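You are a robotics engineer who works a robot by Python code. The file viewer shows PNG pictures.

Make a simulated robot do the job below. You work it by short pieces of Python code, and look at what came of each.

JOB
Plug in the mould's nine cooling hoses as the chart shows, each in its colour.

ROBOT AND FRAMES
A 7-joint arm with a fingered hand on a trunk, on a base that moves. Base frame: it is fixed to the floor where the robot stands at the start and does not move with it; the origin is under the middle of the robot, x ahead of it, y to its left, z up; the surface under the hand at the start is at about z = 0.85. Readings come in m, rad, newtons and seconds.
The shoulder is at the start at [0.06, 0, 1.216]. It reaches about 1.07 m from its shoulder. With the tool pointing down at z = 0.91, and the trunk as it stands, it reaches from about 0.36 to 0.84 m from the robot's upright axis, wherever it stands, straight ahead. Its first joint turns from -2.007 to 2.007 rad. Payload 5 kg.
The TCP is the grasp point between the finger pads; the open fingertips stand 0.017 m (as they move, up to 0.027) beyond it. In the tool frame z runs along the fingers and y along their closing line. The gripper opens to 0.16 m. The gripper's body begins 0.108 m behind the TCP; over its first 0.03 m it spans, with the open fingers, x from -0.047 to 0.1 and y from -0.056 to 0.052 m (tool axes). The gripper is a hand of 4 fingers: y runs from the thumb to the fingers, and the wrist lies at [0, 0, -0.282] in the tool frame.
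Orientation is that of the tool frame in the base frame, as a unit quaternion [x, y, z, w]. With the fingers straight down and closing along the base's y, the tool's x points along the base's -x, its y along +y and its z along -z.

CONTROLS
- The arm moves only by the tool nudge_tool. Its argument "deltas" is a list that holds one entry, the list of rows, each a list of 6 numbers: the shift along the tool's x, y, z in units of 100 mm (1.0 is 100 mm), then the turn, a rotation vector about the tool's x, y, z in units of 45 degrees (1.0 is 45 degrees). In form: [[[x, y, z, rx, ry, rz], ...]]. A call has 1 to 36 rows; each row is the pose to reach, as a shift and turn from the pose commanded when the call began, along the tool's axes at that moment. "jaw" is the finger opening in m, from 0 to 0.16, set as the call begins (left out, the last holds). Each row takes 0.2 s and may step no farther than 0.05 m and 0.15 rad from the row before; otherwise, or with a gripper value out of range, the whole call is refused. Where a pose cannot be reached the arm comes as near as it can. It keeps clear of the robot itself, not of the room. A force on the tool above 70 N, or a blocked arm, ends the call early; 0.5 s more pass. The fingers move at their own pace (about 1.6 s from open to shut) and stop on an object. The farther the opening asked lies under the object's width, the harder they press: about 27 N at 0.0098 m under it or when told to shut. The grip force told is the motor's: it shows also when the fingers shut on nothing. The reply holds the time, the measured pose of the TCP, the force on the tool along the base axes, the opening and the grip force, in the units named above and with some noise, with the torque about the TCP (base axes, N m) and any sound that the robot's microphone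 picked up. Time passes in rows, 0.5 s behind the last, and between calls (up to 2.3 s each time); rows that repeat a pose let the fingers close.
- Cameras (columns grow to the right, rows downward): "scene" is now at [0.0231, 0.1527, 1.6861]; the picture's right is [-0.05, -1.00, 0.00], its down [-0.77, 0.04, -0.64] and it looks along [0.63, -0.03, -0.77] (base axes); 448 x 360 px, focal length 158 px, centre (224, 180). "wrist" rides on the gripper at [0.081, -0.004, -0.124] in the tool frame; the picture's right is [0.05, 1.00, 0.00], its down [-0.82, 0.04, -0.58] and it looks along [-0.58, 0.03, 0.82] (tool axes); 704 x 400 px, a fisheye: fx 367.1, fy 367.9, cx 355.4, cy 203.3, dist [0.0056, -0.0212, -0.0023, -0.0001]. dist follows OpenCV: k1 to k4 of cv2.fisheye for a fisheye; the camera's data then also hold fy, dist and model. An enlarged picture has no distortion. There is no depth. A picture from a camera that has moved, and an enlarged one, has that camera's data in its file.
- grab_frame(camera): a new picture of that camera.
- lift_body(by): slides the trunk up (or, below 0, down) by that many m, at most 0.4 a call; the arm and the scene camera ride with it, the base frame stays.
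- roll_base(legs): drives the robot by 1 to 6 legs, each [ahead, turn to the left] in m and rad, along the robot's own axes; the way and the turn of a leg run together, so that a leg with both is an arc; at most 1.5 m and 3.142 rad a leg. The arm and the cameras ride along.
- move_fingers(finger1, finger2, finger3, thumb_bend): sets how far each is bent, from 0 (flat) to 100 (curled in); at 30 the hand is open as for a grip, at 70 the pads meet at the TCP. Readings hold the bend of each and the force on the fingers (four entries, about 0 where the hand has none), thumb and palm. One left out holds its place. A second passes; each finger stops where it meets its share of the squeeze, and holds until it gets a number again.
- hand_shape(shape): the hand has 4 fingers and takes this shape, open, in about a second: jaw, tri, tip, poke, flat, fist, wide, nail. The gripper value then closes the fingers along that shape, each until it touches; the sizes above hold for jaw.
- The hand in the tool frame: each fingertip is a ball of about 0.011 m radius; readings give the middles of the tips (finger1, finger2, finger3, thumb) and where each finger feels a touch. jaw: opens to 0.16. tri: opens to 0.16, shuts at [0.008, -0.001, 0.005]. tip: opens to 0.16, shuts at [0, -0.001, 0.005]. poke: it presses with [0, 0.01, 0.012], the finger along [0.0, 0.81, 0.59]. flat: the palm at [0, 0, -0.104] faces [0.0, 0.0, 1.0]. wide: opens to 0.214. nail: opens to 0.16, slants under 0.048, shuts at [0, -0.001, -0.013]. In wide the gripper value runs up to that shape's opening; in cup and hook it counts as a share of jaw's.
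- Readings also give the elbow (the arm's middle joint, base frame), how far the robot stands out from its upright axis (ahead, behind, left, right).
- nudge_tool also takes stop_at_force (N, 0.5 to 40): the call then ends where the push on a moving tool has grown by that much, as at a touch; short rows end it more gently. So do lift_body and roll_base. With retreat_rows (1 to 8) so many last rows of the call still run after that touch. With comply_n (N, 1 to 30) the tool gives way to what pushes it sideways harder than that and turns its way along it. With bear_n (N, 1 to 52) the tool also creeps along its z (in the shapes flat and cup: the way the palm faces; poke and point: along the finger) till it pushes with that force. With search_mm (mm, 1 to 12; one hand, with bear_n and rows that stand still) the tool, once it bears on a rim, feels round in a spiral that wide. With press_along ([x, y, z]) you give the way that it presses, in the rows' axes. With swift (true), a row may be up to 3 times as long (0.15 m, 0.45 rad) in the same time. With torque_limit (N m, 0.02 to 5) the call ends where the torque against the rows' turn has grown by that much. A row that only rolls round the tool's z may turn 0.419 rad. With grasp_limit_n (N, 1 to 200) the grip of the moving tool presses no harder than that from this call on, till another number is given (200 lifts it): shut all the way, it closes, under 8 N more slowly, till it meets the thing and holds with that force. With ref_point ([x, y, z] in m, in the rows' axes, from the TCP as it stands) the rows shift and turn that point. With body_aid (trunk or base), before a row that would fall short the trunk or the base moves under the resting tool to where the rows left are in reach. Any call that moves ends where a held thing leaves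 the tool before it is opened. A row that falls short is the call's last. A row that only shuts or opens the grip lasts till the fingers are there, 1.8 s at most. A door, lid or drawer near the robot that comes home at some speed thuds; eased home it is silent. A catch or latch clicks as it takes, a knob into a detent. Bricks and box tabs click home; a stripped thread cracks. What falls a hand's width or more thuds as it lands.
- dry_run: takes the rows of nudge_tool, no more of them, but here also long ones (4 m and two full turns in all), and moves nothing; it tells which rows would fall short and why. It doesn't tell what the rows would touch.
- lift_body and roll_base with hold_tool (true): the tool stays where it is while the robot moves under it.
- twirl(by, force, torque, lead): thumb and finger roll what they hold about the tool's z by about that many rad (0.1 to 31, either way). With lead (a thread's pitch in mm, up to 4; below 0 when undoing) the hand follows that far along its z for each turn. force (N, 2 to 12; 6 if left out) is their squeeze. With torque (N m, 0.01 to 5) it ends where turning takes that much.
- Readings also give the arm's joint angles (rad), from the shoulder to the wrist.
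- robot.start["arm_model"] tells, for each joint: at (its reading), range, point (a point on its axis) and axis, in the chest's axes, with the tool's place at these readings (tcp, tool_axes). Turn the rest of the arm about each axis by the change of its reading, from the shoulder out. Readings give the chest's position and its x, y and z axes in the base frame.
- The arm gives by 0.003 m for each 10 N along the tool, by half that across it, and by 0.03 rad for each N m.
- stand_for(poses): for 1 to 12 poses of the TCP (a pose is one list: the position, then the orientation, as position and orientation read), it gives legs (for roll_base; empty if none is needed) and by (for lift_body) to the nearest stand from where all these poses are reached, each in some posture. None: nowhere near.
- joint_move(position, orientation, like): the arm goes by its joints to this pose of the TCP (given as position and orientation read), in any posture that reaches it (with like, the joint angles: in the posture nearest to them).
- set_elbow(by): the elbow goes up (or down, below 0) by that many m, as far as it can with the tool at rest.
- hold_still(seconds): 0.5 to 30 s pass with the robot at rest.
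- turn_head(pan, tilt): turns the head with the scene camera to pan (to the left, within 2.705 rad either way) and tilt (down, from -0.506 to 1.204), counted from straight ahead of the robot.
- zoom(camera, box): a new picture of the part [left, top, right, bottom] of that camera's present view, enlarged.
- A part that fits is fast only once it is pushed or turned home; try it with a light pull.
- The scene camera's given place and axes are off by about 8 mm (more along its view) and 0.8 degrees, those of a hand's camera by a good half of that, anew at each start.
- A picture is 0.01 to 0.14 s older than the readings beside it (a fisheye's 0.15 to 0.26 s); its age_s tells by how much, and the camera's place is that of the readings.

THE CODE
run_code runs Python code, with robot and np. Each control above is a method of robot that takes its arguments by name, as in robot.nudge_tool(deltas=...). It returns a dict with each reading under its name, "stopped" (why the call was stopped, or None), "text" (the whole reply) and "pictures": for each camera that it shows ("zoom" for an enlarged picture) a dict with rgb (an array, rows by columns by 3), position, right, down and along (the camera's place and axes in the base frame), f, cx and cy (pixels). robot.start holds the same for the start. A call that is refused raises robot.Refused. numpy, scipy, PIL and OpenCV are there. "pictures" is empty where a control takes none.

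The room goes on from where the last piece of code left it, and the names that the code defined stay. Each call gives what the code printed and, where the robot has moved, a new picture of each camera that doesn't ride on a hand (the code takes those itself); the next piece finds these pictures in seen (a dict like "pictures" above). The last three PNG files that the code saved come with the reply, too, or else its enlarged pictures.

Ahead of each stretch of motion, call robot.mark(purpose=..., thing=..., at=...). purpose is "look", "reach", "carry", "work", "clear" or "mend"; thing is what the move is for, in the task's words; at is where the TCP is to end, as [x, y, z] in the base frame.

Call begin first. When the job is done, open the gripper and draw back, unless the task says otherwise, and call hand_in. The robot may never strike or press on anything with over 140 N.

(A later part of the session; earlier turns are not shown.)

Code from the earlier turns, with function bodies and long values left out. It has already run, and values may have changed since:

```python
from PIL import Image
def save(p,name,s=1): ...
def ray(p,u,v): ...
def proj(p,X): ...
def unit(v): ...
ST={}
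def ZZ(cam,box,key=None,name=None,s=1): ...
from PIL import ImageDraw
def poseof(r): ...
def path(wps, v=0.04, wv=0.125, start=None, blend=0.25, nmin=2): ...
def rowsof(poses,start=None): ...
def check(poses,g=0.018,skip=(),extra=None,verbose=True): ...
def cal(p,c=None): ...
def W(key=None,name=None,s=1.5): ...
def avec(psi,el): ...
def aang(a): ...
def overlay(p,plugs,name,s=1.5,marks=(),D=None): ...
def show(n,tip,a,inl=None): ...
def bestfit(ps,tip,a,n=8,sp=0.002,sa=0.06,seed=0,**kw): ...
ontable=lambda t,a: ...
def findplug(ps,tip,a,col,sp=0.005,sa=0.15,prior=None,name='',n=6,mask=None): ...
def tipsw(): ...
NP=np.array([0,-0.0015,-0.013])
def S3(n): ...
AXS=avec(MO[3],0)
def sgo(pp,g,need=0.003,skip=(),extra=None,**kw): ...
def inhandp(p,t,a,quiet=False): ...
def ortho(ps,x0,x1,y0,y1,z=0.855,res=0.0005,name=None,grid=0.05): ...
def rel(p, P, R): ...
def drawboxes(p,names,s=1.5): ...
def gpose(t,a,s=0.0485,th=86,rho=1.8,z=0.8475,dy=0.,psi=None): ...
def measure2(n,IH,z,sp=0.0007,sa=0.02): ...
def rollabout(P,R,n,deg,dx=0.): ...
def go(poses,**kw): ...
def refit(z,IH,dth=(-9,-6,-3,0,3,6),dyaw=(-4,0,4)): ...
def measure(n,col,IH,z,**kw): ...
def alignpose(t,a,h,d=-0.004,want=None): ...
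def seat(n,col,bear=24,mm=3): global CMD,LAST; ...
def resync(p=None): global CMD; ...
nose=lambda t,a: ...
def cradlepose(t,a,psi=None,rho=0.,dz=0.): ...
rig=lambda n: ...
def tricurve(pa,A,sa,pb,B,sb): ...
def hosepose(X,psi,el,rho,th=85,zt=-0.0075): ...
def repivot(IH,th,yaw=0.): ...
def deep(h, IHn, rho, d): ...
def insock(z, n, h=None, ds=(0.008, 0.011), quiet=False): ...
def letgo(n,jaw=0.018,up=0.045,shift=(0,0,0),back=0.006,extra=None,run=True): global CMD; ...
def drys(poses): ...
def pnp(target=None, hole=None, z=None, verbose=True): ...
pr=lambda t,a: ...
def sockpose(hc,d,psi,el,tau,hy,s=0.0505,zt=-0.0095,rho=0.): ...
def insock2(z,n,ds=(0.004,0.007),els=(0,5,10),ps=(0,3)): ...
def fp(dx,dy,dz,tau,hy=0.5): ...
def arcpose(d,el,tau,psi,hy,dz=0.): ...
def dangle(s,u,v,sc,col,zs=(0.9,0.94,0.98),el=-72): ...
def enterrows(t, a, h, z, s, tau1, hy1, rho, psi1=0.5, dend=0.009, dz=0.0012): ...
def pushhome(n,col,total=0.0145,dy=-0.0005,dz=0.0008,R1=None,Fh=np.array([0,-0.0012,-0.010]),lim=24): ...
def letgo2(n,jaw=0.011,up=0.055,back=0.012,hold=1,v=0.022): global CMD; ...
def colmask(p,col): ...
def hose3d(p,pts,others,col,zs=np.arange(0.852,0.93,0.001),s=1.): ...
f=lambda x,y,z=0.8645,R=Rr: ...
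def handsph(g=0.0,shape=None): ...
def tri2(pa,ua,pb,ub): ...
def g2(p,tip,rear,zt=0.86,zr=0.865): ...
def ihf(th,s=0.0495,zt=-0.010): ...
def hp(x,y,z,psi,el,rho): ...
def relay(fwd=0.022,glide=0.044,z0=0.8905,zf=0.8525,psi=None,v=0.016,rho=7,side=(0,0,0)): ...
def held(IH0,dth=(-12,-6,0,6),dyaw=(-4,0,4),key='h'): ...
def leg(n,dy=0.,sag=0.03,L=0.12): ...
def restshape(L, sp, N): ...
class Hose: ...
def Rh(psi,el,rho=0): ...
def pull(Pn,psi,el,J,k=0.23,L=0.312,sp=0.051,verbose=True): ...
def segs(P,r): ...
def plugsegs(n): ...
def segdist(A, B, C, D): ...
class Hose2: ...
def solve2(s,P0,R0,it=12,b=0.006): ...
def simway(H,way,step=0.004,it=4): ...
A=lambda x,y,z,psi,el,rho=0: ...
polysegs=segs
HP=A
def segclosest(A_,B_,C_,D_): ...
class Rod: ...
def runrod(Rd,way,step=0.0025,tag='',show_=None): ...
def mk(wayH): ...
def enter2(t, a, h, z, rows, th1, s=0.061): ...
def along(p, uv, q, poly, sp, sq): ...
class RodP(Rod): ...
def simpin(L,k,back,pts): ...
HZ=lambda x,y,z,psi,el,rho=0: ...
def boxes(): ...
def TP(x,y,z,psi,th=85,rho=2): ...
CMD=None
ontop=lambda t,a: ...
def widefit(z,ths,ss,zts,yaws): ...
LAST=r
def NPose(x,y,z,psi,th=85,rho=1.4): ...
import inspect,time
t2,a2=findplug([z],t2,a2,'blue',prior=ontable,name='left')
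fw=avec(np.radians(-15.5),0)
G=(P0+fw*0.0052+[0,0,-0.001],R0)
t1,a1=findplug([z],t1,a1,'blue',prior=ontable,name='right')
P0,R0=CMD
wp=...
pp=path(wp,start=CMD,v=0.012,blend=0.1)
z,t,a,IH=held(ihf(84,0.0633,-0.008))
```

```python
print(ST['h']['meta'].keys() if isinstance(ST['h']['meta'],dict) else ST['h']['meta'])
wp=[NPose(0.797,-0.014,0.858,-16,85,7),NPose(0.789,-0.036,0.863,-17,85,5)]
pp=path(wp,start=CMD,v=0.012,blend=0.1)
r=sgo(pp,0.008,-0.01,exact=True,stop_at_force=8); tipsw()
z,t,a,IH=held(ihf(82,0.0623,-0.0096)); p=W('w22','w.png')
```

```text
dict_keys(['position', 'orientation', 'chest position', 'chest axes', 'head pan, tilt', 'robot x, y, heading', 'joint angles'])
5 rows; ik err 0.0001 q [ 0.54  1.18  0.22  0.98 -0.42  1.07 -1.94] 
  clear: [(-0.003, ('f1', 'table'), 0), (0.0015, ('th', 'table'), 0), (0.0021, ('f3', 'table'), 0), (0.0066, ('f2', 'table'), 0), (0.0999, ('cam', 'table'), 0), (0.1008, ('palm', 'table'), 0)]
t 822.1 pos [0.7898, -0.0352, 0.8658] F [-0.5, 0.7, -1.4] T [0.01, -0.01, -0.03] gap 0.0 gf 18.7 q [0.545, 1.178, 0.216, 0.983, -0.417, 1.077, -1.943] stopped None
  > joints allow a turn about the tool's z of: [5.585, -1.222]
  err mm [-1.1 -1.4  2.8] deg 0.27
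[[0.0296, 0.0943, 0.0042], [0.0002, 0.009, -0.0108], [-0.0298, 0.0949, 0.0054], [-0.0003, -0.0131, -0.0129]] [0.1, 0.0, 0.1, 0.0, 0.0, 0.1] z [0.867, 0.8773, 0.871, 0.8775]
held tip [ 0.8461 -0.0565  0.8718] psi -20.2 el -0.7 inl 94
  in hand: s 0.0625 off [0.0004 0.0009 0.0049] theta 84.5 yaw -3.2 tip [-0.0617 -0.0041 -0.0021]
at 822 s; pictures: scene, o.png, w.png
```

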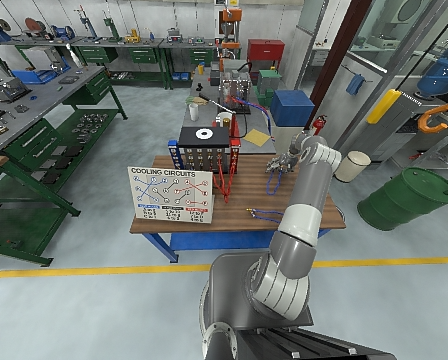

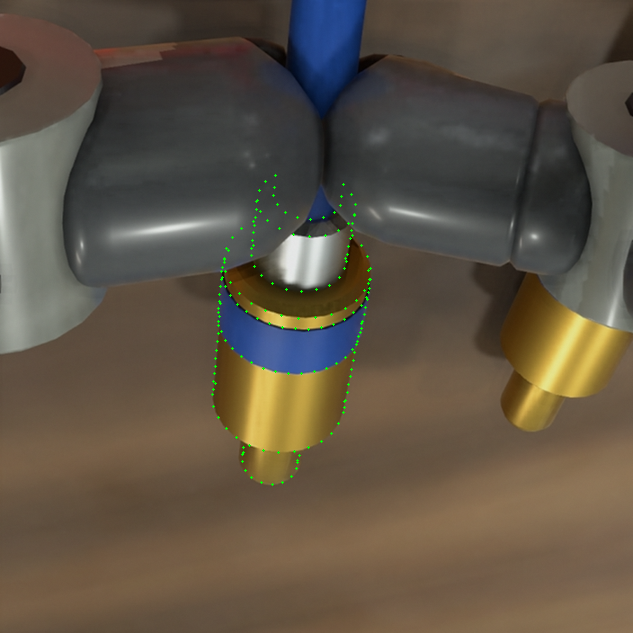

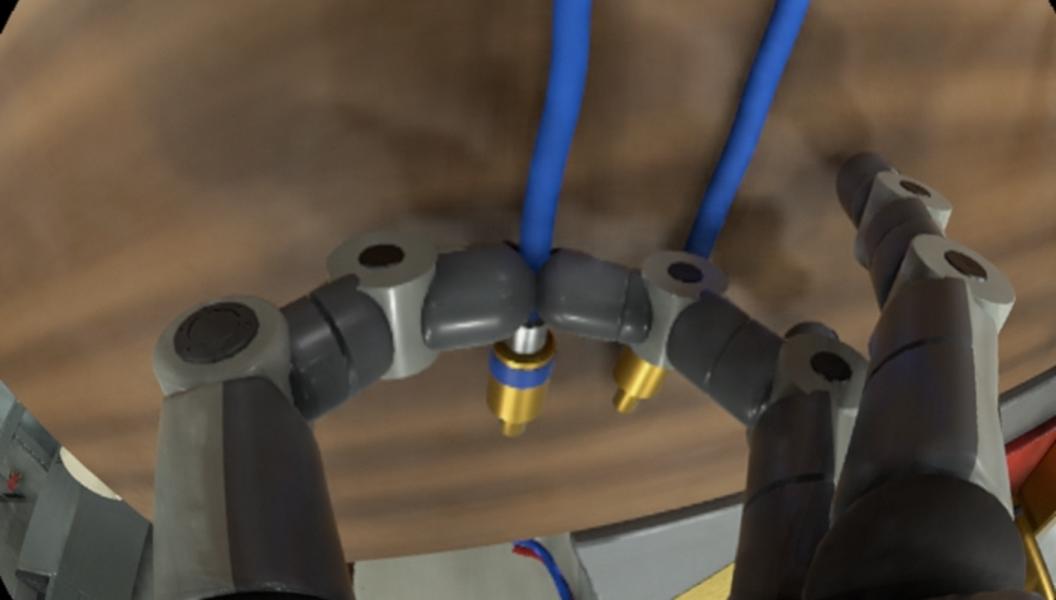

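```python
for k,v in list(globals().items()):
    if k.lower().startswith('ih') and isinstance(v,tuple) and len(v)==2:
        t_,a_=v; s_=(t_-NP)@a_; print(k,'s %.4f'%s_,np.round(NP-(t_-a_*s_),4),'th %.1f'%np.degrees(np.arccos(a_[2])))
print(list(ST.keys())[-60:])
for k in 'ABC129': print(k,S3(k))
print(AXS)
```

```text
IH s 0.0625 [-0.0004 -0.0009 -0.0049] th 84.5
IH2 s 0.0523 [-0.0025 -0.0015 -0.004 ] th 58.0
IHC s 0.0500 [-0.002  -0.0003 -0.005 ] th 67.8
ih s 0.0597 [-0.0008 -0.0015 -0.0065] th 83.4
IHx s 0.0504 [-0.0003  0.0004 -0.0061] th 86.8
IHn s 0.0522 [-0.0014 -0.0019 -0.008 ] th 79.0
ih0 s 0.0495 [-0. -0.  0.] th 91.7
IHf s 0.0485 [ 0.     0.    -0.003] th 90.0
IHd s 0.0513 [-0.0011 -0.0016 -0.0064] th 80.0
IHe s 0.0612 [-0.0007 -0.0015 -0.0028] th 76.0
IHc s 0.0462 [-0.0008 -0.     -0.006 ] th 82.4
['c6', 'e1', 'e2', 'e3', 'f1z', 'f1', 'f2', 'f3', 'f4', 'f5', 'h', 'h1', 'h2', 'h3', 'i1', 'k3', 'k3b', 'k3c', 'd0', 'f0', 'sred', 'w5', 'y0', 'pk', 'w6', 'w7', 'd6', 'd7', 'd8', 'pz', 'pz2', 'pz3', 'pz4', 'd9', 'd10', 'd11', 'pz5', 'pz6', 'pz7', 'pz8', 'pz9', 'w15', 'pz10', 'pz11', 'pz12', 'pz13', 'pz14', 'pz15', 'pz16', 'pz17', 'pz18', 'pz19', 'pz20', 'pz21', 'd12', 'd13', 'z19', 'z20', 'z21', 'w22']
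A [0.7958 0.6709 1.0341]
B [0.7958 0.6709 0.974 ]
C [0.7958 0.6709 0.9138]
1 [0.7955 0.5759 1.0341]
2 [0.7953 0.5159 1.0341]
9 [0.7955 0.5759 0.9138]
[ 1.     -0.0031  0.    ]
at 822 s; pictures: none, as the robot has not moved
```

```python
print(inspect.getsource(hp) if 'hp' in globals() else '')
wp=[HP(0.783,-0.03,0.92,-15,6,4),HP(0.765,-0.015,1.04,-10,20,2),HP(0.755,0.0,1.22,-5,33,0),HP(0.75,0.02,1.35,0,36,0),HP(0.73,0.09,1.46,4,36,0)]
pp=path(wp,start=CMD,v=0.034)
robot.mark(purpose='carry',thing='blue hose to C',at=[0.73,0.09,1.46])
drys(pp)
r=sgo(pp,0.008,0.0,exact=True)
sc=dict(robot.grab_frame(camera='scene')['pictures']['scene'],cam='scene'); save(sc,'s.png',2.5)
z,t,a,IH=held(IH)
```

```text
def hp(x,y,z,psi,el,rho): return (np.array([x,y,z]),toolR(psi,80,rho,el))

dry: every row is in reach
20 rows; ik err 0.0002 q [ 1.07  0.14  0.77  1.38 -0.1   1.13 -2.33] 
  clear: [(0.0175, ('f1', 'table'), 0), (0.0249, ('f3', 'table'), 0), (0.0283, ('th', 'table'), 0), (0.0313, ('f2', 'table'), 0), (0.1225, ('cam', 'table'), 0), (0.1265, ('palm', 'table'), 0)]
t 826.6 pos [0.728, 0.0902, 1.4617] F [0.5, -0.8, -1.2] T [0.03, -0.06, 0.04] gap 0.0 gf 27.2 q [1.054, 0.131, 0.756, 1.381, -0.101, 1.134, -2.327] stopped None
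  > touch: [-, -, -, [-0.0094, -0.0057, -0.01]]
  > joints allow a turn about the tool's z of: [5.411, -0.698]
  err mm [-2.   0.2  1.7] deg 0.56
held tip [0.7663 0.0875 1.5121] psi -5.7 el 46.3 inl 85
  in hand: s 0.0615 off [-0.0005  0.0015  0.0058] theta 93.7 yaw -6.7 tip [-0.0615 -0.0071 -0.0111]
at 828 s; pictures: scene, s.png, o.png
```

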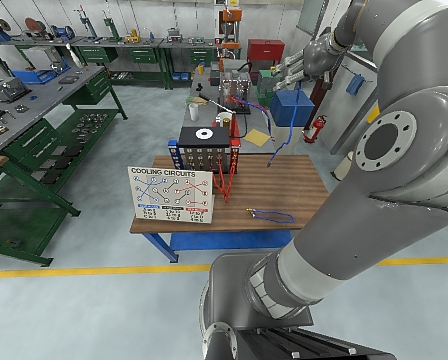

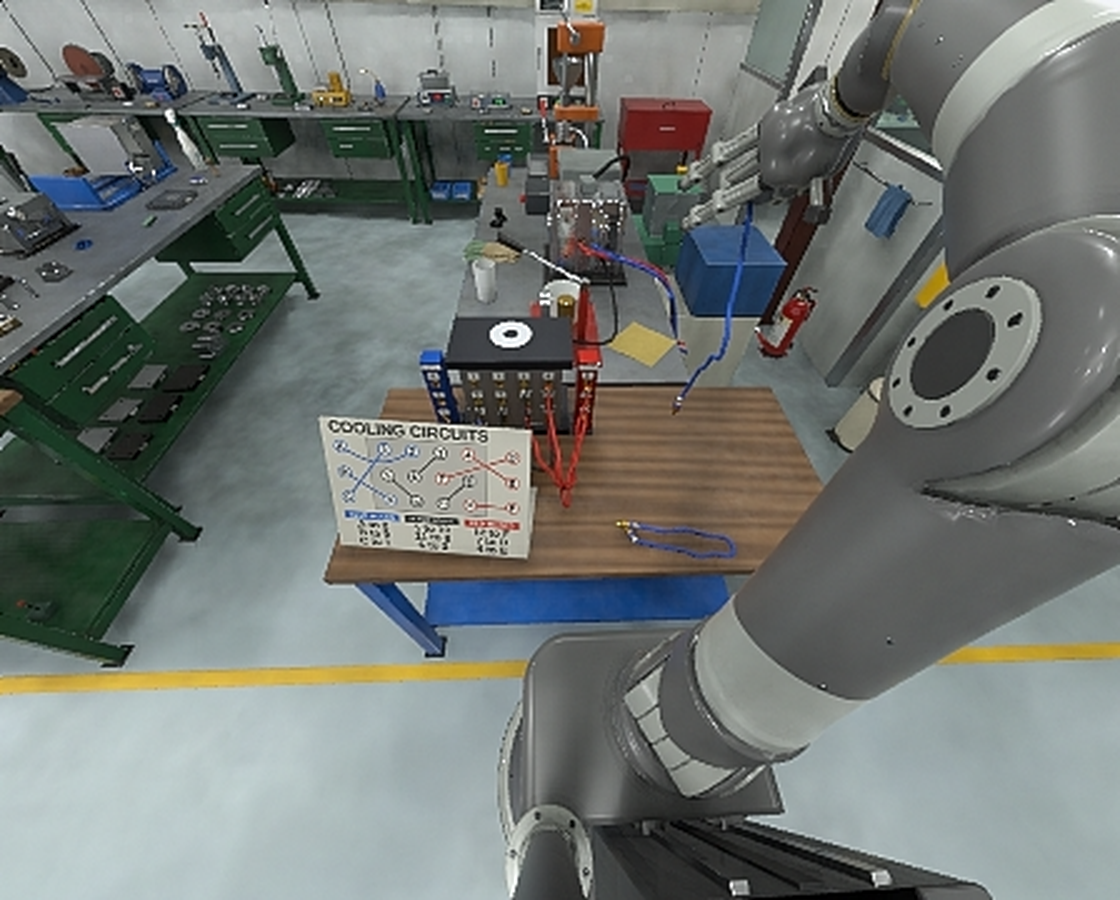

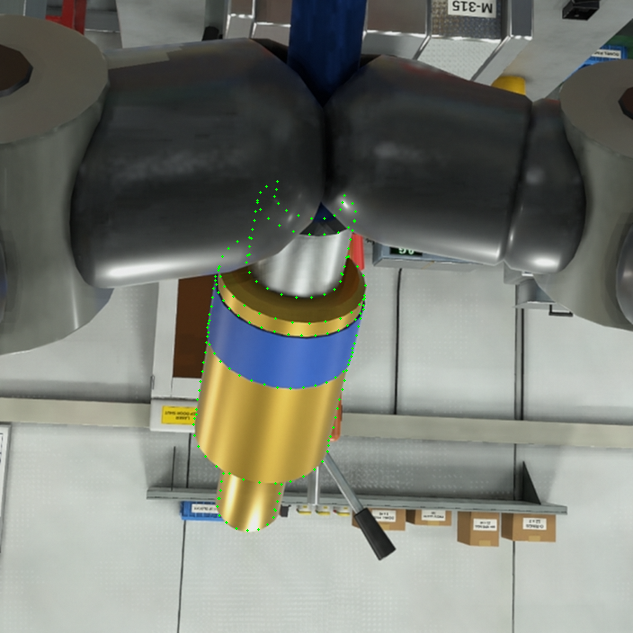

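```python
s1=ZZ('scene',[250,70,330,175],'d14','z.png',1)
print(s1['rgb'].shape)
fr=dangle(sc,678,404,2.5,'blue',zs=(0.99,1.03,1.07),el=-65)
p=W('w23','w.png')
```

```text
(360, 448, 3)
free tip [ 3.3551 -1.2363 -1.6221] psi 57.9 el -86.2 inl 32
free tip [0.291  0.3014 1.4623] psi -27.4 el -44.9 inl 19
free tip [0.4117 0.2409 1.3406] psi -26.9 el -43.6 inl 17
at 833 s; pictures: z.png, o.png, w.png
```

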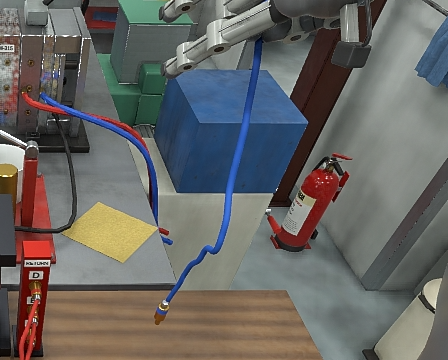

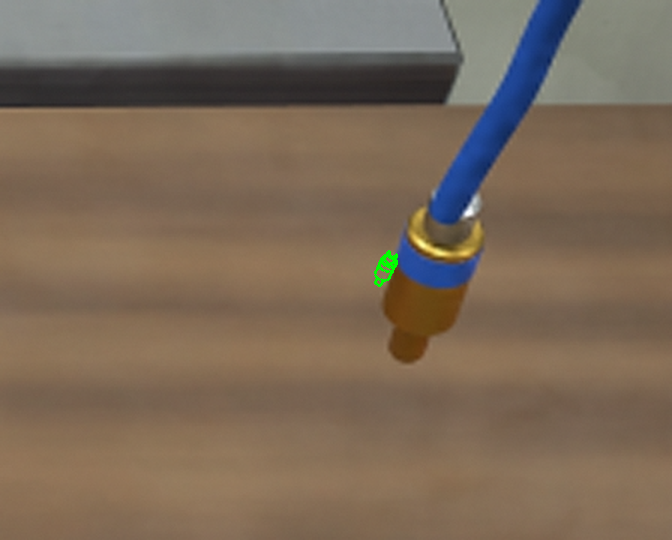

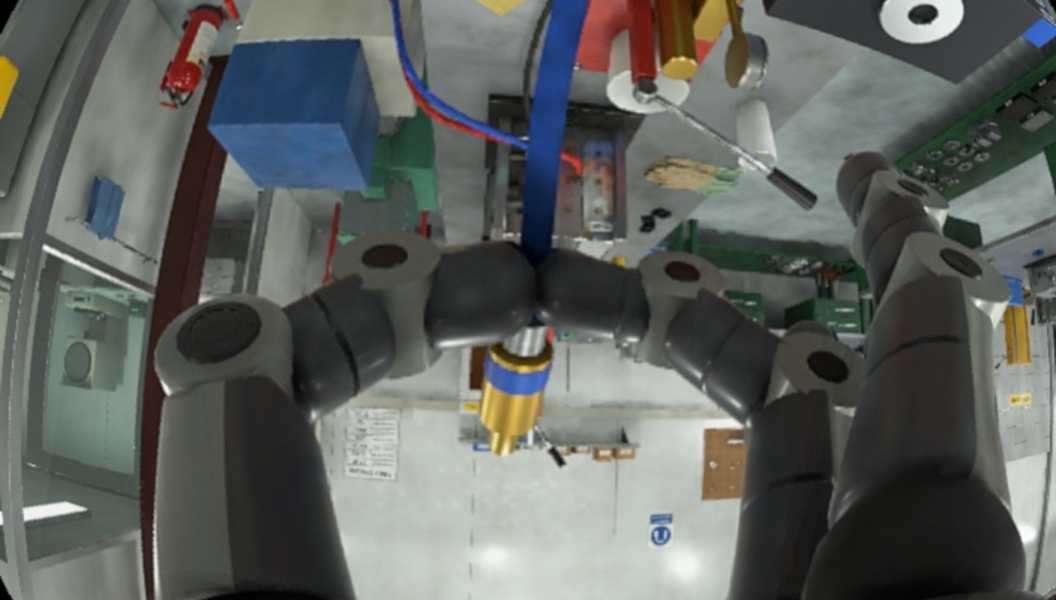

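```python
def dangle2(u,v,half=8,col='blue',zs=(0.98,1.02,1.06,1.1)):
    s2=ZZ('scene',[u-half*1.244,v-half,u+half*1.244,v+half]); q=cal(s2); im=s2['rgb'].astype(float)
    return s2
s2=dangle2(279,160); print(s2['f']); save(s2,'z.png',1.5)
```

```text
2525.8
at 836 s; pictures: z.png
```

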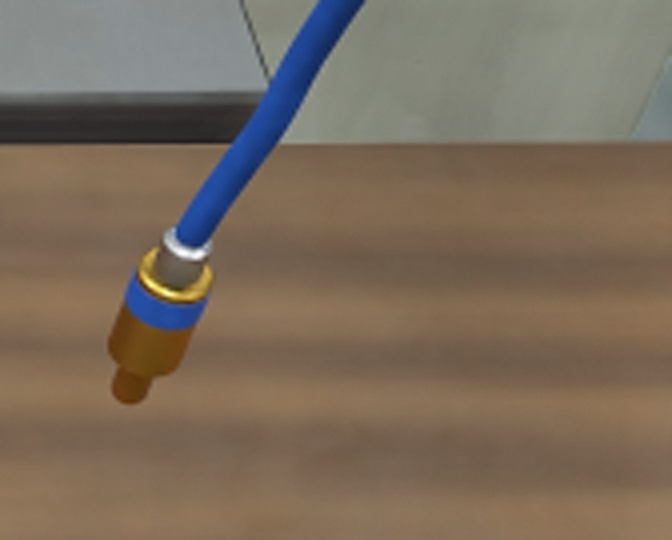

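```python
def fitd(s2,tip,joint,dist,s=1.5):
    q=cal(s2); res=[]
    for dd in (dist-0.02,dist,dist+0.02):
        o,d=ray(q,joint[0]/s,joint[1]/s); J=o+unit(d)*dd; o,d2=ray(q,tip[0]/s,tip[1]/s); d2=unit(d2); b=(J-o)@d2; disc=b*b-(J-o)@(J-o)+0.052**2
        for sg in(1,):
            T=o+d2*(b+sg*np.sqrt(max(disc,0)))
            try: res.append(bestfit([s2],T,unit(T-J),n=3,sp=0.001,sa=0.04,rmm=(1.5,1,.7,.5)))
            except Exception as e: print(e)
    res.sort(key=lambda o:-o[2])
    for r_ in res: show('free',*r_)
    overlay(s2,[res[0][:2]],'o.png',1.5); return res[0]
fr=fitd(s2,(129,388),(190,240),0.87)
print(poseof(LAST)[0])
```

```text
free tip [0.709  0.0935 1.0141] psi 120.8 el -87.2 inl 119
free tip [0.709  0.0935 1.0141] psi 120.8 el -87.2 inl 119
free tip [0.7084 0.0938 1.0147] psi 120.2 el -87.2 inl 118
[0.728  0.0902 1.4617]
at 836 s; pictures: o.png
```

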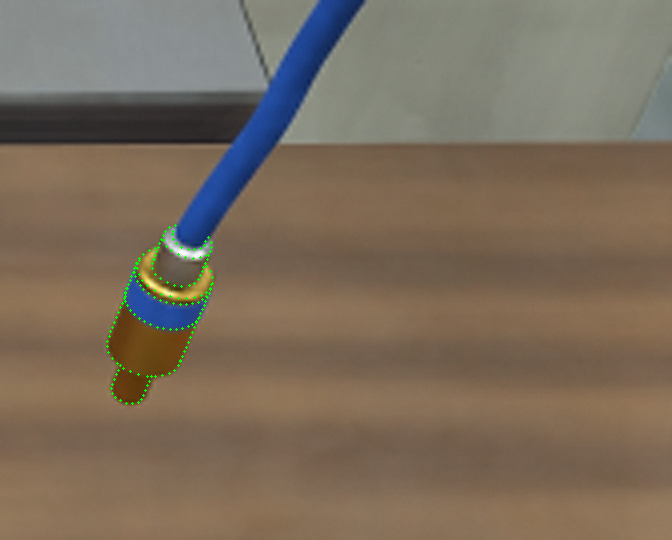

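```python
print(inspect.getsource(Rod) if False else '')
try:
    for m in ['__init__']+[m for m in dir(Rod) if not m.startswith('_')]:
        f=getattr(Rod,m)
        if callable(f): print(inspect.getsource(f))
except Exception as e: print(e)
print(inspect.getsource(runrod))
for k in ST:
    p=ST[k]
    if isinstance(p,dict) and p.get('cam')=='wrist' and p['rgb'].shape[1]==704 and p['rgb'].shape[0]==400:
        P=np.array(p['meta']['position'])
        if P[1]>0.5: print(k,np.round(P,3),end='; ')
print({k:(np.round(v[0],3),np.round(v[2],3)) for k,v in boxes().items()})
```

```text
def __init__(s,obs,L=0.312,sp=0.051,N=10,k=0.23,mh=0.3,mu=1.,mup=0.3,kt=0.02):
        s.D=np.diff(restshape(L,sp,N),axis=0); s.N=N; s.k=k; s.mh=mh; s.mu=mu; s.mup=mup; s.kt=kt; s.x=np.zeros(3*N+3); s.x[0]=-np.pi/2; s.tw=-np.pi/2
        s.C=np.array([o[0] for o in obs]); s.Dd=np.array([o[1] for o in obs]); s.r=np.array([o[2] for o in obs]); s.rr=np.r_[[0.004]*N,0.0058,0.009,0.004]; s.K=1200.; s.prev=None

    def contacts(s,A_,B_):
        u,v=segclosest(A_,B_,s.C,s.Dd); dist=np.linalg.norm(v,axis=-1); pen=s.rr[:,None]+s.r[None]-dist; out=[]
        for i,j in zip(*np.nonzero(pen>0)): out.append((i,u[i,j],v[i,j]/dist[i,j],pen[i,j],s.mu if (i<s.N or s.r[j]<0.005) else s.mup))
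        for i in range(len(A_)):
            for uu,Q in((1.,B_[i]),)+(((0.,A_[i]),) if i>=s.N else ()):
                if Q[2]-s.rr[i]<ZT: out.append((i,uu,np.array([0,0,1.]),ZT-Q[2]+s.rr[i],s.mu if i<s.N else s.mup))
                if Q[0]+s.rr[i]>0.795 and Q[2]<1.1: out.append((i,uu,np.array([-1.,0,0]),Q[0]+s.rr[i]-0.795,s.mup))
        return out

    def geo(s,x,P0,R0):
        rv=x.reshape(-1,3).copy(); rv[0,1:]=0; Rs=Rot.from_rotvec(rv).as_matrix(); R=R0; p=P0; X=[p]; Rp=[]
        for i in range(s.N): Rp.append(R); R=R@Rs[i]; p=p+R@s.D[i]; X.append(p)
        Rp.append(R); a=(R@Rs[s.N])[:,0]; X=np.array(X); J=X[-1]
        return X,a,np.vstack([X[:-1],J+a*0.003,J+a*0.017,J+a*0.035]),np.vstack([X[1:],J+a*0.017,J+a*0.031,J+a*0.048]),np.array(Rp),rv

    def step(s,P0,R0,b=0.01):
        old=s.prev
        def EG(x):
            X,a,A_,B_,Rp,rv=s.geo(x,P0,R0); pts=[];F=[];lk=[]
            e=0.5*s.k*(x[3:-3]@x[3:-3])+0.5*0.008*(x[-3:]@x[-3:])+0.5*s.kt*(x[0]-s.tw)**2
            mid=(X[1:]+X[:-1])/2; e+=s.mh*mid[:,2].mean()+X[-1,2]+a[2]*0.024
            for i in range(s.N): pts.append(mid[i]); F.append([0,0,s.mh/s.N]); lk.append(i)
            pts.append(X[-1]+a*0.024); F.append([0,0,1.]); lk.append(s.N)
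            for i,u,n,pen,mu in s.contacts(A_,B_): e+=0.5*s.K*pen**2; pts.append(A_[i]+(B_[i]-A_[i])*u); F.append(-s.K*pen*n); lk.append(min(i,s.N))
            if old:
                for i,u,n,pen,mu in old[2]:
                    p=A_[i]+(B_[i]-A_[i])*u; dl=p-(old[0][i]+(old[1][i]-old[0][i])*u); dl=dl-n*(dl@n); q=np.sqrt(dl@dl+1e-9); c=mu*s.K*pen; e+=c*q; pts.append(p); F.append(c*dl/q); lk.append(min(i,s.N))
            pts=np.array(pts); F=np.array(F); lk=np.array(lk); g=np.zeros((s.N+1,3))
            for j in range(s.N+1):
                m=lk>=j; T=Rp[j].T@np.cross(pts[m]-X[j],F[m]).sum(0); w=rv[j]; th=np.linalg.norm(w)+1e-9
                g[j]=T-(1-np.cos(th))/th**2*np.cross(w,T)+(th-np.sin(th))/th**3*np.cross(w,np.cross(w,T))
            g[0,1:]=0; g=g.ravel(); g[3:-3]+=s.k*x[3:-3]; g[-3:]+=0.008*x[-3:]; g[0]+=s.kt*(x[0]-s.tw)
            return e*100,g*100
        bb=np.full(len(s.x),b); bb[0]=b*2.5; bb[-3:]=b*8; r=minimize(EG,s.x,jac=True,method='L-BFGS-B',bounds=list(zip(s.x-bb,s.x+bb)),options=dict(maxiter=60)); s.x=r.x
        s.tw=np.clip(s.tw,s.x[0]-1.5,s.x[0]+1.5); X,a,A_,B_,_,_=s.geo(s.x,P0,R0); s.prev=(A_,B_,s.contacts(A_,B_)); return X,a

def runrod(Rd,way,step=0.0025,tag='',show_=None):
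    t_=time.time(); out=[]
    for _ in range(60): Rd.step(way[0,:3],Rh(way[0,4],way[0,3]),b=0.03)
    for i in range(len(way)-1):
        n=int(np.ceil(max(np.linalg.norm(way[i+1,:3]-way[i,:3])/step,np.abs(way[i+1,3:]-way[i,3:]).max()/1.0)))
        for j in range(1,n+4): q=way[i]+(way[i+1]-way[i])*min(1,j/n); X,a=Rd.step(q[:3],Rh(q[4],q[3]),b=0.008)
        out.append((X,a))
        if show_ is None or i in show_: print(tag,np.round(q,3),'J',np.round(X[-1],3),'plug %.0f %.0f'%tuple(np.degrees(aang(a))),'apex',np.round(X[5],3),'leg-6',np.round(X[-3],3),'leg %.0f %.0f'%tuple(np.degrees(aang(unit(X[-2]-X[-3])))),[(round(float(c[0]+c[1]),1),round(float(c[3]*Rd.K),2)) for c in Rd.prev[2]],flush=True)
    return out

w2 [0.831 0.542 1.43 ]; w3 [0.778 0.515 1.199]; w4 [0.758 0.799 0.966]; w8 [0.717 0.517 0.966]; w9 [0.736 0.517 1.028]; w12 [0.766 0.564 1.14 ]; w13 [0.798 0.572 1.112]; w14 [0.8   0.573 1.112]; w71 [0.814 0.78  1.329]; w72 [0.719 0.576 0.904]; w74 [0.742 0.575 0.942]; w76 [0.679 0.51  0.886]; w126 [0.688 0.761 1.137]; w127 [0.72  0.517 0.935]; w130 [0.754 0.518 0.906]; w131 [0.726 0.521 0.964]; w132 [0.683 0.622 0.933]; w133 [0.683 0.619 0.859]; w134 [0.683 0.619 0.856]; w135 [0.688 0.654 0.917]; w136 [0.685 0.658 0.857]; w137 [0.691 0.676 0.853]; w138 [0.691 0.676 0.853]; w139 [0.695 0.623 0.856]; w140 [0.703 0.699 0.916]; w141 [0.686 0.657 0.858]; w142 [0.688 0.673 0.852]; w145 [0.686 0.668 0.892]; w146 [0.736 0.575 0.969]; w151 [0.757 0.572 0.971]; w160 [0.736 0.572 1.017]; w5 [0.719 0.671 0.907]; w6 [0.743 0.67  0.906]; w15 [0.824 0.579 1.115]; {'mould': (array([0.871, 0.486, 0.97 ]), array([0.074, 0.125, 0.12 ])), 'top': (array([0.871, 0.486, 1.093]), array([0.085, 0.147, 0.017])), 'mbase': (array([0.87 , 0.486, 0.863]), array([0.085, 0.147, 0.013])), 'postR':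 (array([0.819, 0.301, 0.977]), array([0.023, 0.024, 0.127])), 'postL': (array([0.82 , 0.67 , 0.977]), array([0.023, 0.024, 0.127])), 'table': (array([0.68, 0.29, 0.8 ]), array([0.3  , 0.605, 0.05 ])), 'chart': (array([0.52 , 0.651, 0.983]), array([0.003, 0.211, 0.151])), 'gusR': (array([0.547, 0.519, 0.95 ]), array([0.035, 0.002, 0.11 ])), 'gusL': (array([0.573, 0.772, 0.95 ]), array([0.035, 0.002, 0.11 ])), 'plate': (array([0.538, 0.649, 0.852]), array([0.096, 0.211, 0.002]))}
at 836 s; pictures: none, as the robot has not moved
```

```python
save(ST['w5'],'a.png',1.3)
ortho([ST['w5'],ST['w6'],ST['w160'],ST['w126']],0.54,0.90,0.48,0.90,z=0.855,res=0.0005,name='b.png')
save(ST['w160'],'c.png',1.3)
```

```text
at 836 s; pictures: a.png, b.png, c.png
```

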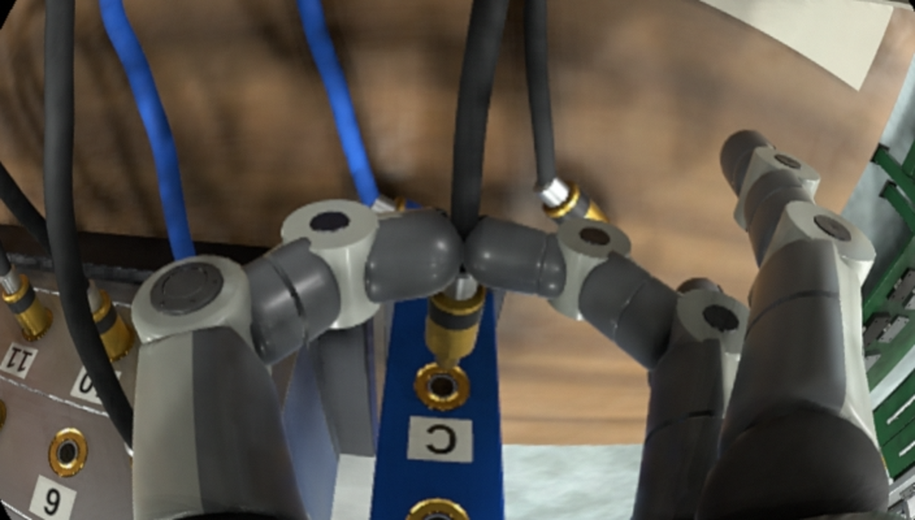

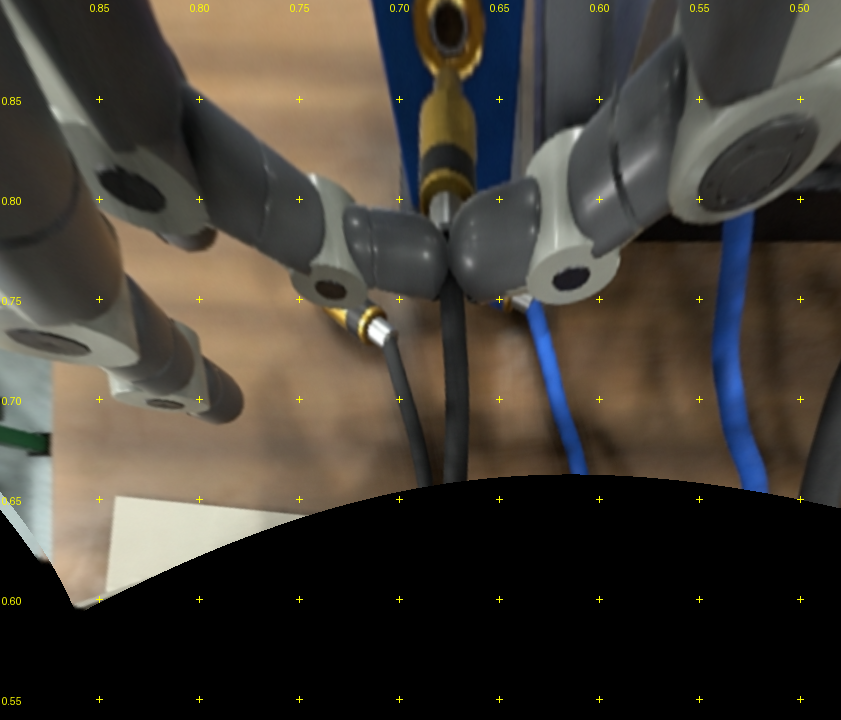

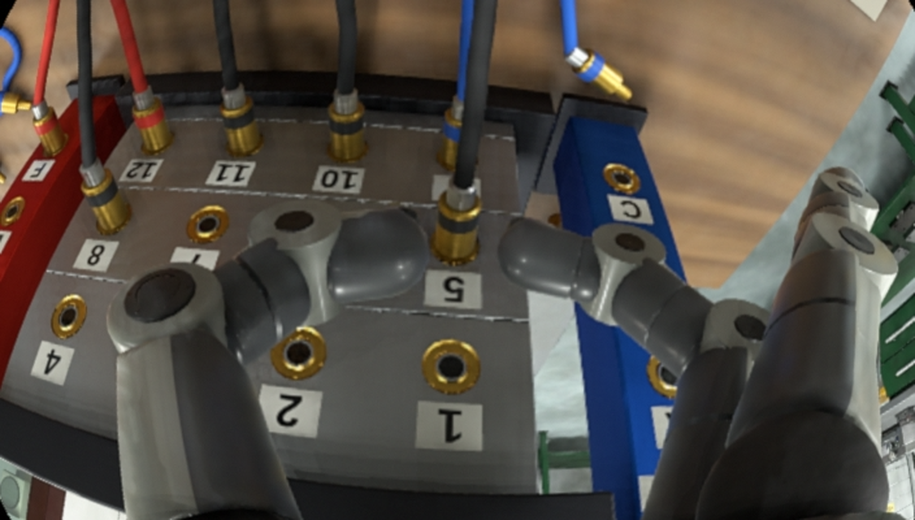

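```python
obs=polysegs([[0.82,0.67,0.85],[0.82,0.67,1.1]],0.028)
Pn,Rn=poseof(LAST); Jh=Pn+Rn@(IH[0]-IH[1]*0.0615); print(Jh)
for tw in(-np.pi/2,np.pi/2):
    Rd=Rod(obs,L=0.47,sp=0.045,N=12,k=0.4,mh=0.45); Rd.x[0]=tw; Rd.tw=tw
    for _ in range(120): X,a=Rd.step(Jh,Rh(44,0),b=0.04)
    print(tw,np.round(X[[3,6,9,12]],3),np.round(X[-1]+a*0.052,3))
    im=Image.fromarray(s1['rgb']).resize((896,720)); d=ImageDraw.Draw(im)
    for u,v in proj(cal(s1),np.vstack([X,X[-1]+a*0.052]))*2: d.ellipse([u-3,v-3,u+3,v+3],fill='red')
    im.save('a.png' if tw<0 else 'b.png')
```

```text
[0.7234 0.09   1.4673]
-1.5707963267948966 [[ 0.641  0.011  1.444]
 [ 0.568 -0.061  1.402]
 [ 0.618 -0.012  1.315]
 [ 0.654  0.023  1.21 ]] [0.658 0.027 1.158]
1.5707963267948966 [[ 0.643  0.01   1.444]
 [ 0.565 -0.059  1.406]
 [ 0.602  0.003  1.322]
 [ 0.636  0.041  1.217]] [0.639 0.045 1.165]
at 836 s; pictures: a.png, b.png
```

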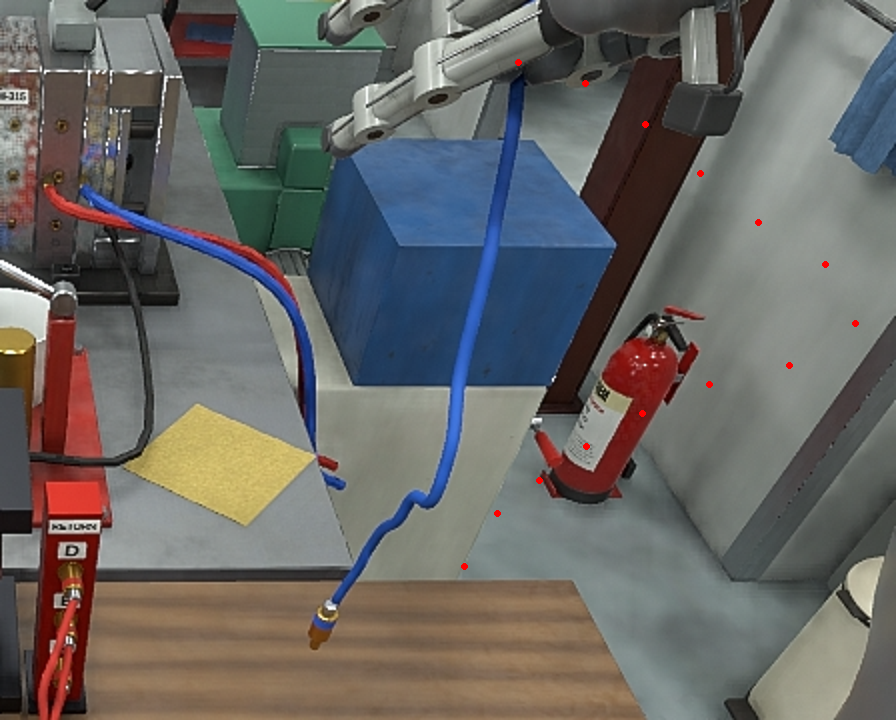

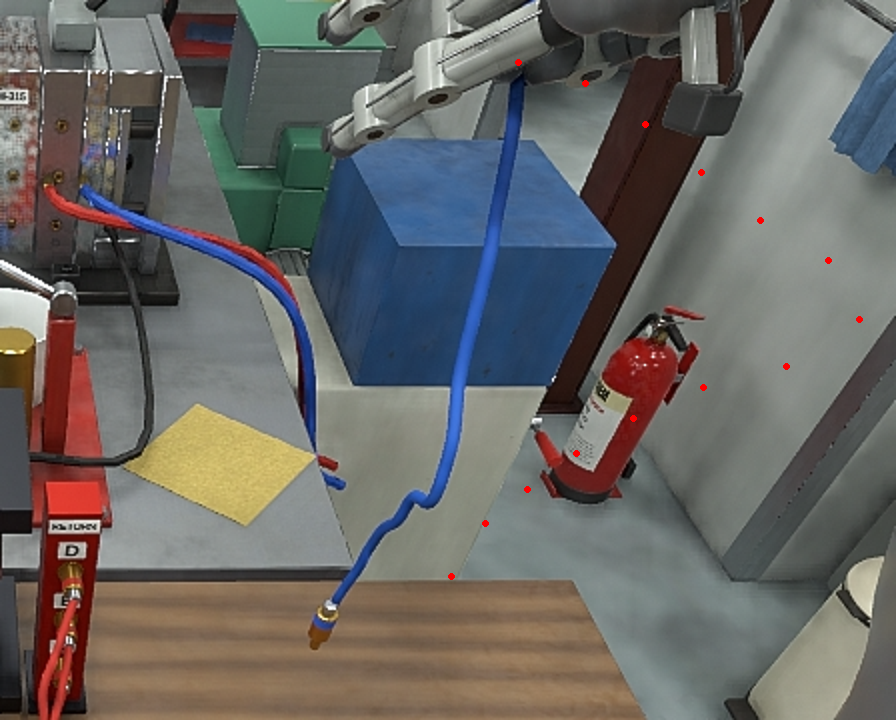

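```python
uvh=np.array([(515,85),(505,170),(490,245),(470,330),(457,400),(448,470),(432,500),(412,498),(395,525),(365,555),(335,602)])/2
res=[]
for L in(0.46,0.48):
  for k in(0.04,0.07,0.11):
    for tw in(-1.5,-0.7,0,0.7):
        Rd=Rod(obs,L=L,sp=0.05,N=12,k=k,mh=0.45,kt=0.2); Rd.x[0]=tw; Rd.tw=tw
        for _ in range(50): X,a=Rd.step(Jh,Rh(2,40),b=0.08)
        uv=proj(cal(s1),np.vstack([X[i]+(X[i+1]-X[i])*f for i in range(12) for f in np.linspace(0,1,8)]))
        e=np.linalg.norm(uvh[:,None]-uv[None],axis=2).min(1).mean(); res.append((round(e,1),L,k,tw,round(Rd.x[0],2),np.round(X[6],3),np.round(X[-1]+a*0.052,3)))
for r_ in sorted(res,key=lambda o:o[0])[:10]: print(r_)
```

```text
(np.float64(3.5), 0.46, 0.04, -0.7, np.float64(-0.7), array([0.658, 0.065, 1.261]), array([0.68 , 0.091, 0.988]))
(np.float64(3.5), 0.48, 0.04, 0, np.float64(-0.0), array([0.676, 0.057, 1.252]), array([0.676, 0.092, 0.969]))
(np.float64(3.6), 0.48, 0.04, -0.7, np.float64(-0.7), array([0.656, 0.064, 1.252]), array([0.678, 0.091, 0.97 ]))
(np.float64(3.9), 0.46, 0.04, 0, np.float64(-0.0), array([0.677, 0.058, 1.261]), array([0.677, 0.092, 0.987]))
(np.float64(3.9), 0.48, 0.04, -1.5, np.float64(-1.5), array([0.645, 0.085, 1.253]), array([0.679, 0.089, 0.97 ]))
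(np.float64(4.2), 0.46, 0.04, -1.5, np.float64(-1.5), array([0.647, 0.085, 1.261]), array([0.681, 0.089, 0.988]))
(np.float64(4.5), 0.46, 0.07, -1.5, np.float64(-1.5), array([0.626, 0.084, 1.269]), array([0.676, 0.089, 0.999]))
(np.float64(5.0), 0.48, 0.07, 0.7, np.float64(0.69), array([0.694, 0.052, 1.256]), array([0.663, 0.094, 0.978]))
(np.float64(5.1), 0.46, 0.07, 0.7, np.float64(0.69), array([0.695, 0.053, 1.264]), array([0.664, 0.094, 0.996]))
(np.float64(5.2), 0.48, 0.04, 0.7, np.float64(0.7), array([0.696, 0.065, 1.252]), array([0.673, 0.091, 0.969]))
at 836 s; pictures: none, as the robot has not moved
```

```python
obs=polysegs([[0.82,0.67,0.85],[0.82,0.67,1.1]],0.028)
for f in np.linspace(0,1,7):
    A_=np.array([0.571,0.433,1.114]); B_=np.array([0.615,0.853,1.114]); dn=np.array([-0.145,0.015,-0.262])*f
    obs+=polysegs([A_+dn-[0.01,0,0],B_+dn-[0.01,0,0]],0.012)
obs+=polysegs([[0.757,0.576,0.914],[0.70,0.575,0.905],[0.64,0.57,0.875],[0.58,0.57,0.858],[0.54,0.59,0.858],[0.58,0.61,0.858],[0.65,0.61,0.854],[0.748,0.637,0.857]],0.004)
cands={'A':[(0.79,0.82,1.34,36,0),(0.79,0.82,1.30,36,0),(0.75,0.79,1.22,30,0),(0.71,0.75,1.10,15,0),(0.70,0.70,0.98,3,0),(0.70,0.675,0.92,0,0),(0.75,0.671,0.914,0,0)],
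'B':[(0.79,0.82,1.34,36,-25),(0.79,0.82,1.30,36,-25),(0.745,0.81,1.22,30,-25),(0.71,0.78,1.10,15,-22),(0.70,0.72,0.98,3,-15),(0.70,0.68,0.92,0,-5),(0.75,0.671,0.914,0,0)],
'C':[(0.79,0.80,1.34,36,15),(0.79,0.80,1.30,36,15),(0.745,0.78,1.22,30,15),(0.71,0.74,1.10,15,10),(0.70,0.70,0.98,3,5),(0.70,0.675,0.92,0,0),(0.75,0.671,0.914,0,0)]}
from concurrent.futures import ThreadPoolExecutor
for nm,way in cands.items():
    Rd=Rod(obs,L=0.46,sp=0.05,N=12,k=0.1,mh=0.45,kt=0.05,mup=0.2); Rd.x[0]=-0.5; Rd.tw=-0.5
    t_=time.time(); out=runrod(Rd,np.array(way,float),step=0.005,tag=nm,show_=()); 
    for (X,a),w in zip(out,way[1:]): print(nm,w,'q',np.round(X[3],3),'apex',np.round(X[6],3),'3q',np.round(X[9],3),'J',np.round(X[12],3),np.round(np.degrees(aang(a))))
    print(time.time()-t_)
```

```text
A (0.79, 0.82, 1.3, 36, 0) q [0.726 0.815 1.209] apex [0.683 0.785 1.112] 3q [0.72  0.824 1.015] J [0.732 0.839 0.902] [ 72. -85.]
A (0.75, 0.79, 1.22, 30, 0) q [0.669 0.783 1.142] apex [0.6   0.757 1.06 ] 3q [0.656 0.794 0.974] J [0.698 0.818 0.869] [ 37. -19.]
A (0.71, 0.75, 1.1, 15, 0) q [0.611 0.742 1.046] apex [0.532 0.721 0.975] 3q [0.611 0.774 0.923] J [0.695 0.82  0.86 ] [31. -2.]
A (0.7, 0.7, 0.98, 3, 0) q [0.593 0.698 0.944] apex [0.513 0.694 0.874] 3q [0.6   0.755 0.863] J [0.695 0.819 0.859] [34.  0.]
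A (0.7, 0.675, 0.92, 0, 0) q [0.587 0.678 0.903] apex [0.496 0.707 0.86 ] 3q [0.594 0.754 0.859] J [0.692 0.813 0.859] [38.  0.]
A (0.75, 0.671, 0.914, 0, 0) q [0.637 0.665 0.9  ] apex [0.536 0.659 0.866] 3q [0.611 0.734 0.855] J [0.696 0.811 0.858] [47.  1.]
31.27173376083374
B (0.79, 0.82, 1.3, 36, -25) q [0.73  0.843 1.209] apex [0.679 0.833 1.111] 3q [0.728 0.854 1.015] J [0.745 0.862 0.902] [ 47. -85.]
B (0.745, 0.81, 1.22, 30, -25) q [0.668 0.837 1.142] apex [0.594 0.842 1.061] 3q [0.66  0.852 0.974] J [0.706 0.855 0.869] [ 15. -19.]
B (0.71, 0.78, 1.1, 15, -22) q [0.618 0.816 1.045] apex [0.542 0.842 0.972] 3q [0.638 0.854 0.923] J [0.734 0.862 0.86 ] [ 6. -2.]
B (0.7, 0.72, 0.98, 3, -15) q [0.599 0.75  0.942] apex [0.527 0.776 0.867] 3q [0.628 0.812 0.861] J [0.735 0.853 0.859] [23.  0.]
B (0.7, 0.68, 0.92, 0, -5) q [0.594 0.711 0.899] apex [0.522 0.778 0.858] 3q [0.627 0.806 0.858] J [0.734 0.848 0.859] [31.  0.]
B (0.75, 0.671, 0.914, 0, 0) q [0.639 0.687 0.897] apex [0.546 0.727 0.861] 3q [0.639 0.782 0.856] J [0.735 0.844 0.858] [39.  1.]
33.74674201011658
C (0.79, 0.8, 1.3, 36, 15) q [0.73  0.779 1.209] apex [0.696 0.738 1.112] 3q [0.721 0.786 1.015] J [0.729 0.803 0.902] [ 87. -86.]
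C (0.745, 0.78, 1.22, 30, 15) q [0.668 0.752 1.142] apex [0.604 0.714 1.061] 3q [0.654 0.757 0.974] J [0.694 0.783 0.869] [ 38. -19.]
C (0.71, 0.74, 1.1, 15, 10) q [0.612 0.716 1.048] apex [0.531 0.69  0.982] 3q [0.606 0.743 0.925] J [0.689 0.788 0.86 ] [26. -3.]
C (0.7, 0.7, 0.98, 3, 5) q [0.592 0.685 0.949] apex [0.505 0.67  0.889] 3q [0.59  0.73  0.868] J [0.689 0.788 0.859] [29.  0.]
C (0.7, 0.675, 0.92, 0, 0) q [0.587 0.671 0.904] apex [0.49  0.681 0.864] 3q [0.583 0.733 0.857] J [0.686 0.785 0.859] [30.  0.]
C (0.75, 0.671, 0.914, 0, 0) q [0.637 0.659 0.9  ] apex [0.538 0.638 0.868] 3q [0.607 0.715 0.854] J [0.696 0.787 0.858] [39.  1.]
25.688355922698975
at 836 s; pictures: none, as the robot has not moved
```

```python
wp=[HP(0.735,0.19,1.535,4,36,0),HP(0.735,0.42,1.545,5,36,0),HP(0.74,0.66,1.54,5,36,0),HP(0.765,0.775,1.50,5,36,0),HP(0.81,0.795,1.40,5,36,0),HP(0.815,0.795,1.335,5,36,0)]
pp=path(wp,start=CMD,v=0.032,blend=0.35)
robot.mark(purpose='carry',thing='blue hose to C',at=[0.815,0.795,1.335])
drys(pp); print(len(pp))
r=sgo(pp,0.008,0.01,exact=True)
sc=dict(robot.grab_frame(camera='scene')['pictures']['scene'],cam='scene')
s1=ZZ('scene',[130,70,230,200],'d15','z.png',2)
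```

```text
dry: would fall short: row 19, 20, 21, 22, 23, 24, 25, 26, 27, 28, 29, 30 (row 19: the arm is stretched; short by 0.006 m and 0.0 rad; the last pose is in reach with the trunk moved by 0.1 m; with body_aid the robot looks for a place from which the rows are in reac
30
30 rows; ik err 0.0560 q [-0.77  0.98  0.11  0.33 -1.    1.46 -1.26] 
  clear: [(0.2345, ('fore', 'chart'), 29), (0.2373, ('th', 'postL'), 29), (0.2388, ('fore', 'gusR'), 29), (0.2434, ('cam', 'chart'), 29), (0.2527, ('th', 'top'), 29), (0.254, ('f1', 'chart'), 29)]
t 841.4 pos [0.7398, 0.6341, 1.5395] F [-0.9, -0.4, -1.4] T [0.04, -0.04, -0.02] gap 0.0 gf 26.8 q [-0.616, 0.747, 0.564, 0.173, -1.55, 1.958, -1.712] stopped None
  > touch: [-, -, -, [-0.0099, -0.0056, -0.0104]]
  > out of reach, approached as far as the arm can: row 19 (row 19: the arm is stretched; short by 0.008 m and 0.0 rad)
  > joints allow a turn about the tool's z of: [4.712, -1.396]
  err mm [ -75.2 -160.9  204.5] deg 0.13
at 842 s; pictures: scene, z.png
```

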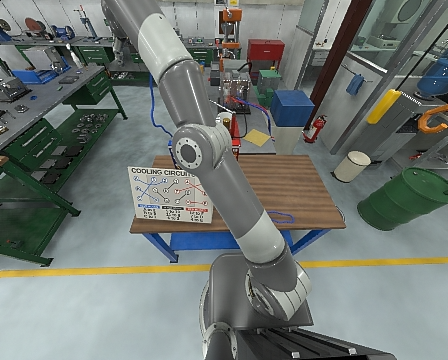

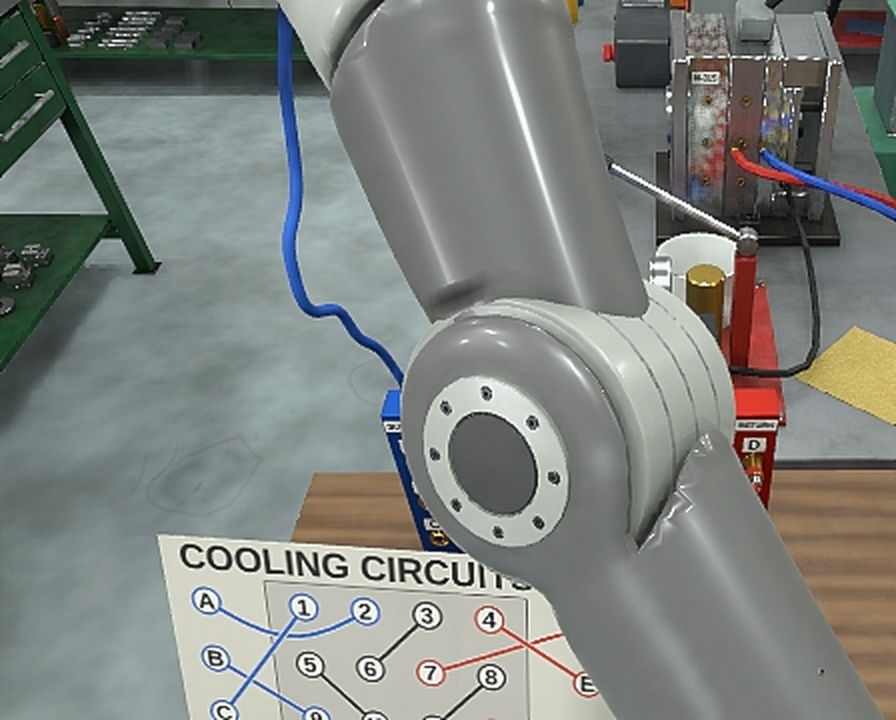

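```python
_sgo_old=sgo
def sgo(pp,g,need=0.003,skip=(),extra=None,**kw):
    txt=robot.dry_run(deltas=[rowsof(pp[:36])])['text'].split('\n')[0]
    if 'every row' not in txt: print('NOT RUN',txt[:200]); return None
    return _sgo_old(pp,g,need,skip,extra,**kw)
print(LAST['chest position'],CMD[0] if CMD else None)
CMD=None
st=poseof(LAST)
for ps_,el_ in((15,38),(22,38),(22,44)):
    wp=[HP(0.742,0.71,1.505,ps_*0.8,el_,0),HP(0.775,0.775,1.42,ps_,el_,0),HP(0.80,0.785,1.335,ps_,el_-2,0)]
    pp=path(wp,start=st,v=0.028,blend=0.3); drys(pp); check(pp,0.008)
```

```text
[0.0443, 0.2515, 1.2117] [0.815 0.795 1.335]
dry: every row is in reach
12 rows; ik err 0.0039 q [-0.74  1.12  0.66  0.03 -1.47  1.59 -1.57] 
  clear: [(0.2337, ('f1', 'chart'), 11), (0.2349, ('th', 'postL'), 11), (0.2416, ('cam', 'chart'), 11), (0.2474, ('fore', 'chart'), 11), (0.2479, ('th', 'top'), 11), (0.251, ('f2', 'postL'), 11)]
dry: every row is in reach
12 rows; ik err 0.0103 q [-0.71  1.11  0.73  0.03 -1.43  1.57 -1.7 ] 
  clear: [(0.2277, ('f1', 'chart'), 11), (0.2349, ('th', 'postL'), 11), (0.2431, ('cam', 'chart'), 11), (0.2457, ('fore', 'chart'), 11), (0.248, ('th', 'top'), 11), (0.2505, ('f2', 'postL'), 11)]
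dry: every row is in reach
12 rows; ik err 0.0302 q [-0.72  1.12  0.76  0.03 -1.48  1.49 -1.64] 
  clear: [(0.2276, ('f1', 'chart'), 11), (0.2277, ('cam', 'chart'), 11), (0.2335, ('th', 'postL'), 11), (0.2464, ('fore', 'chart'), 11), (0.2466, ('th', 'top'), 11), (0.2496, ('f2', 'postL'), 11)]
at 846 s; pictures: scene
```

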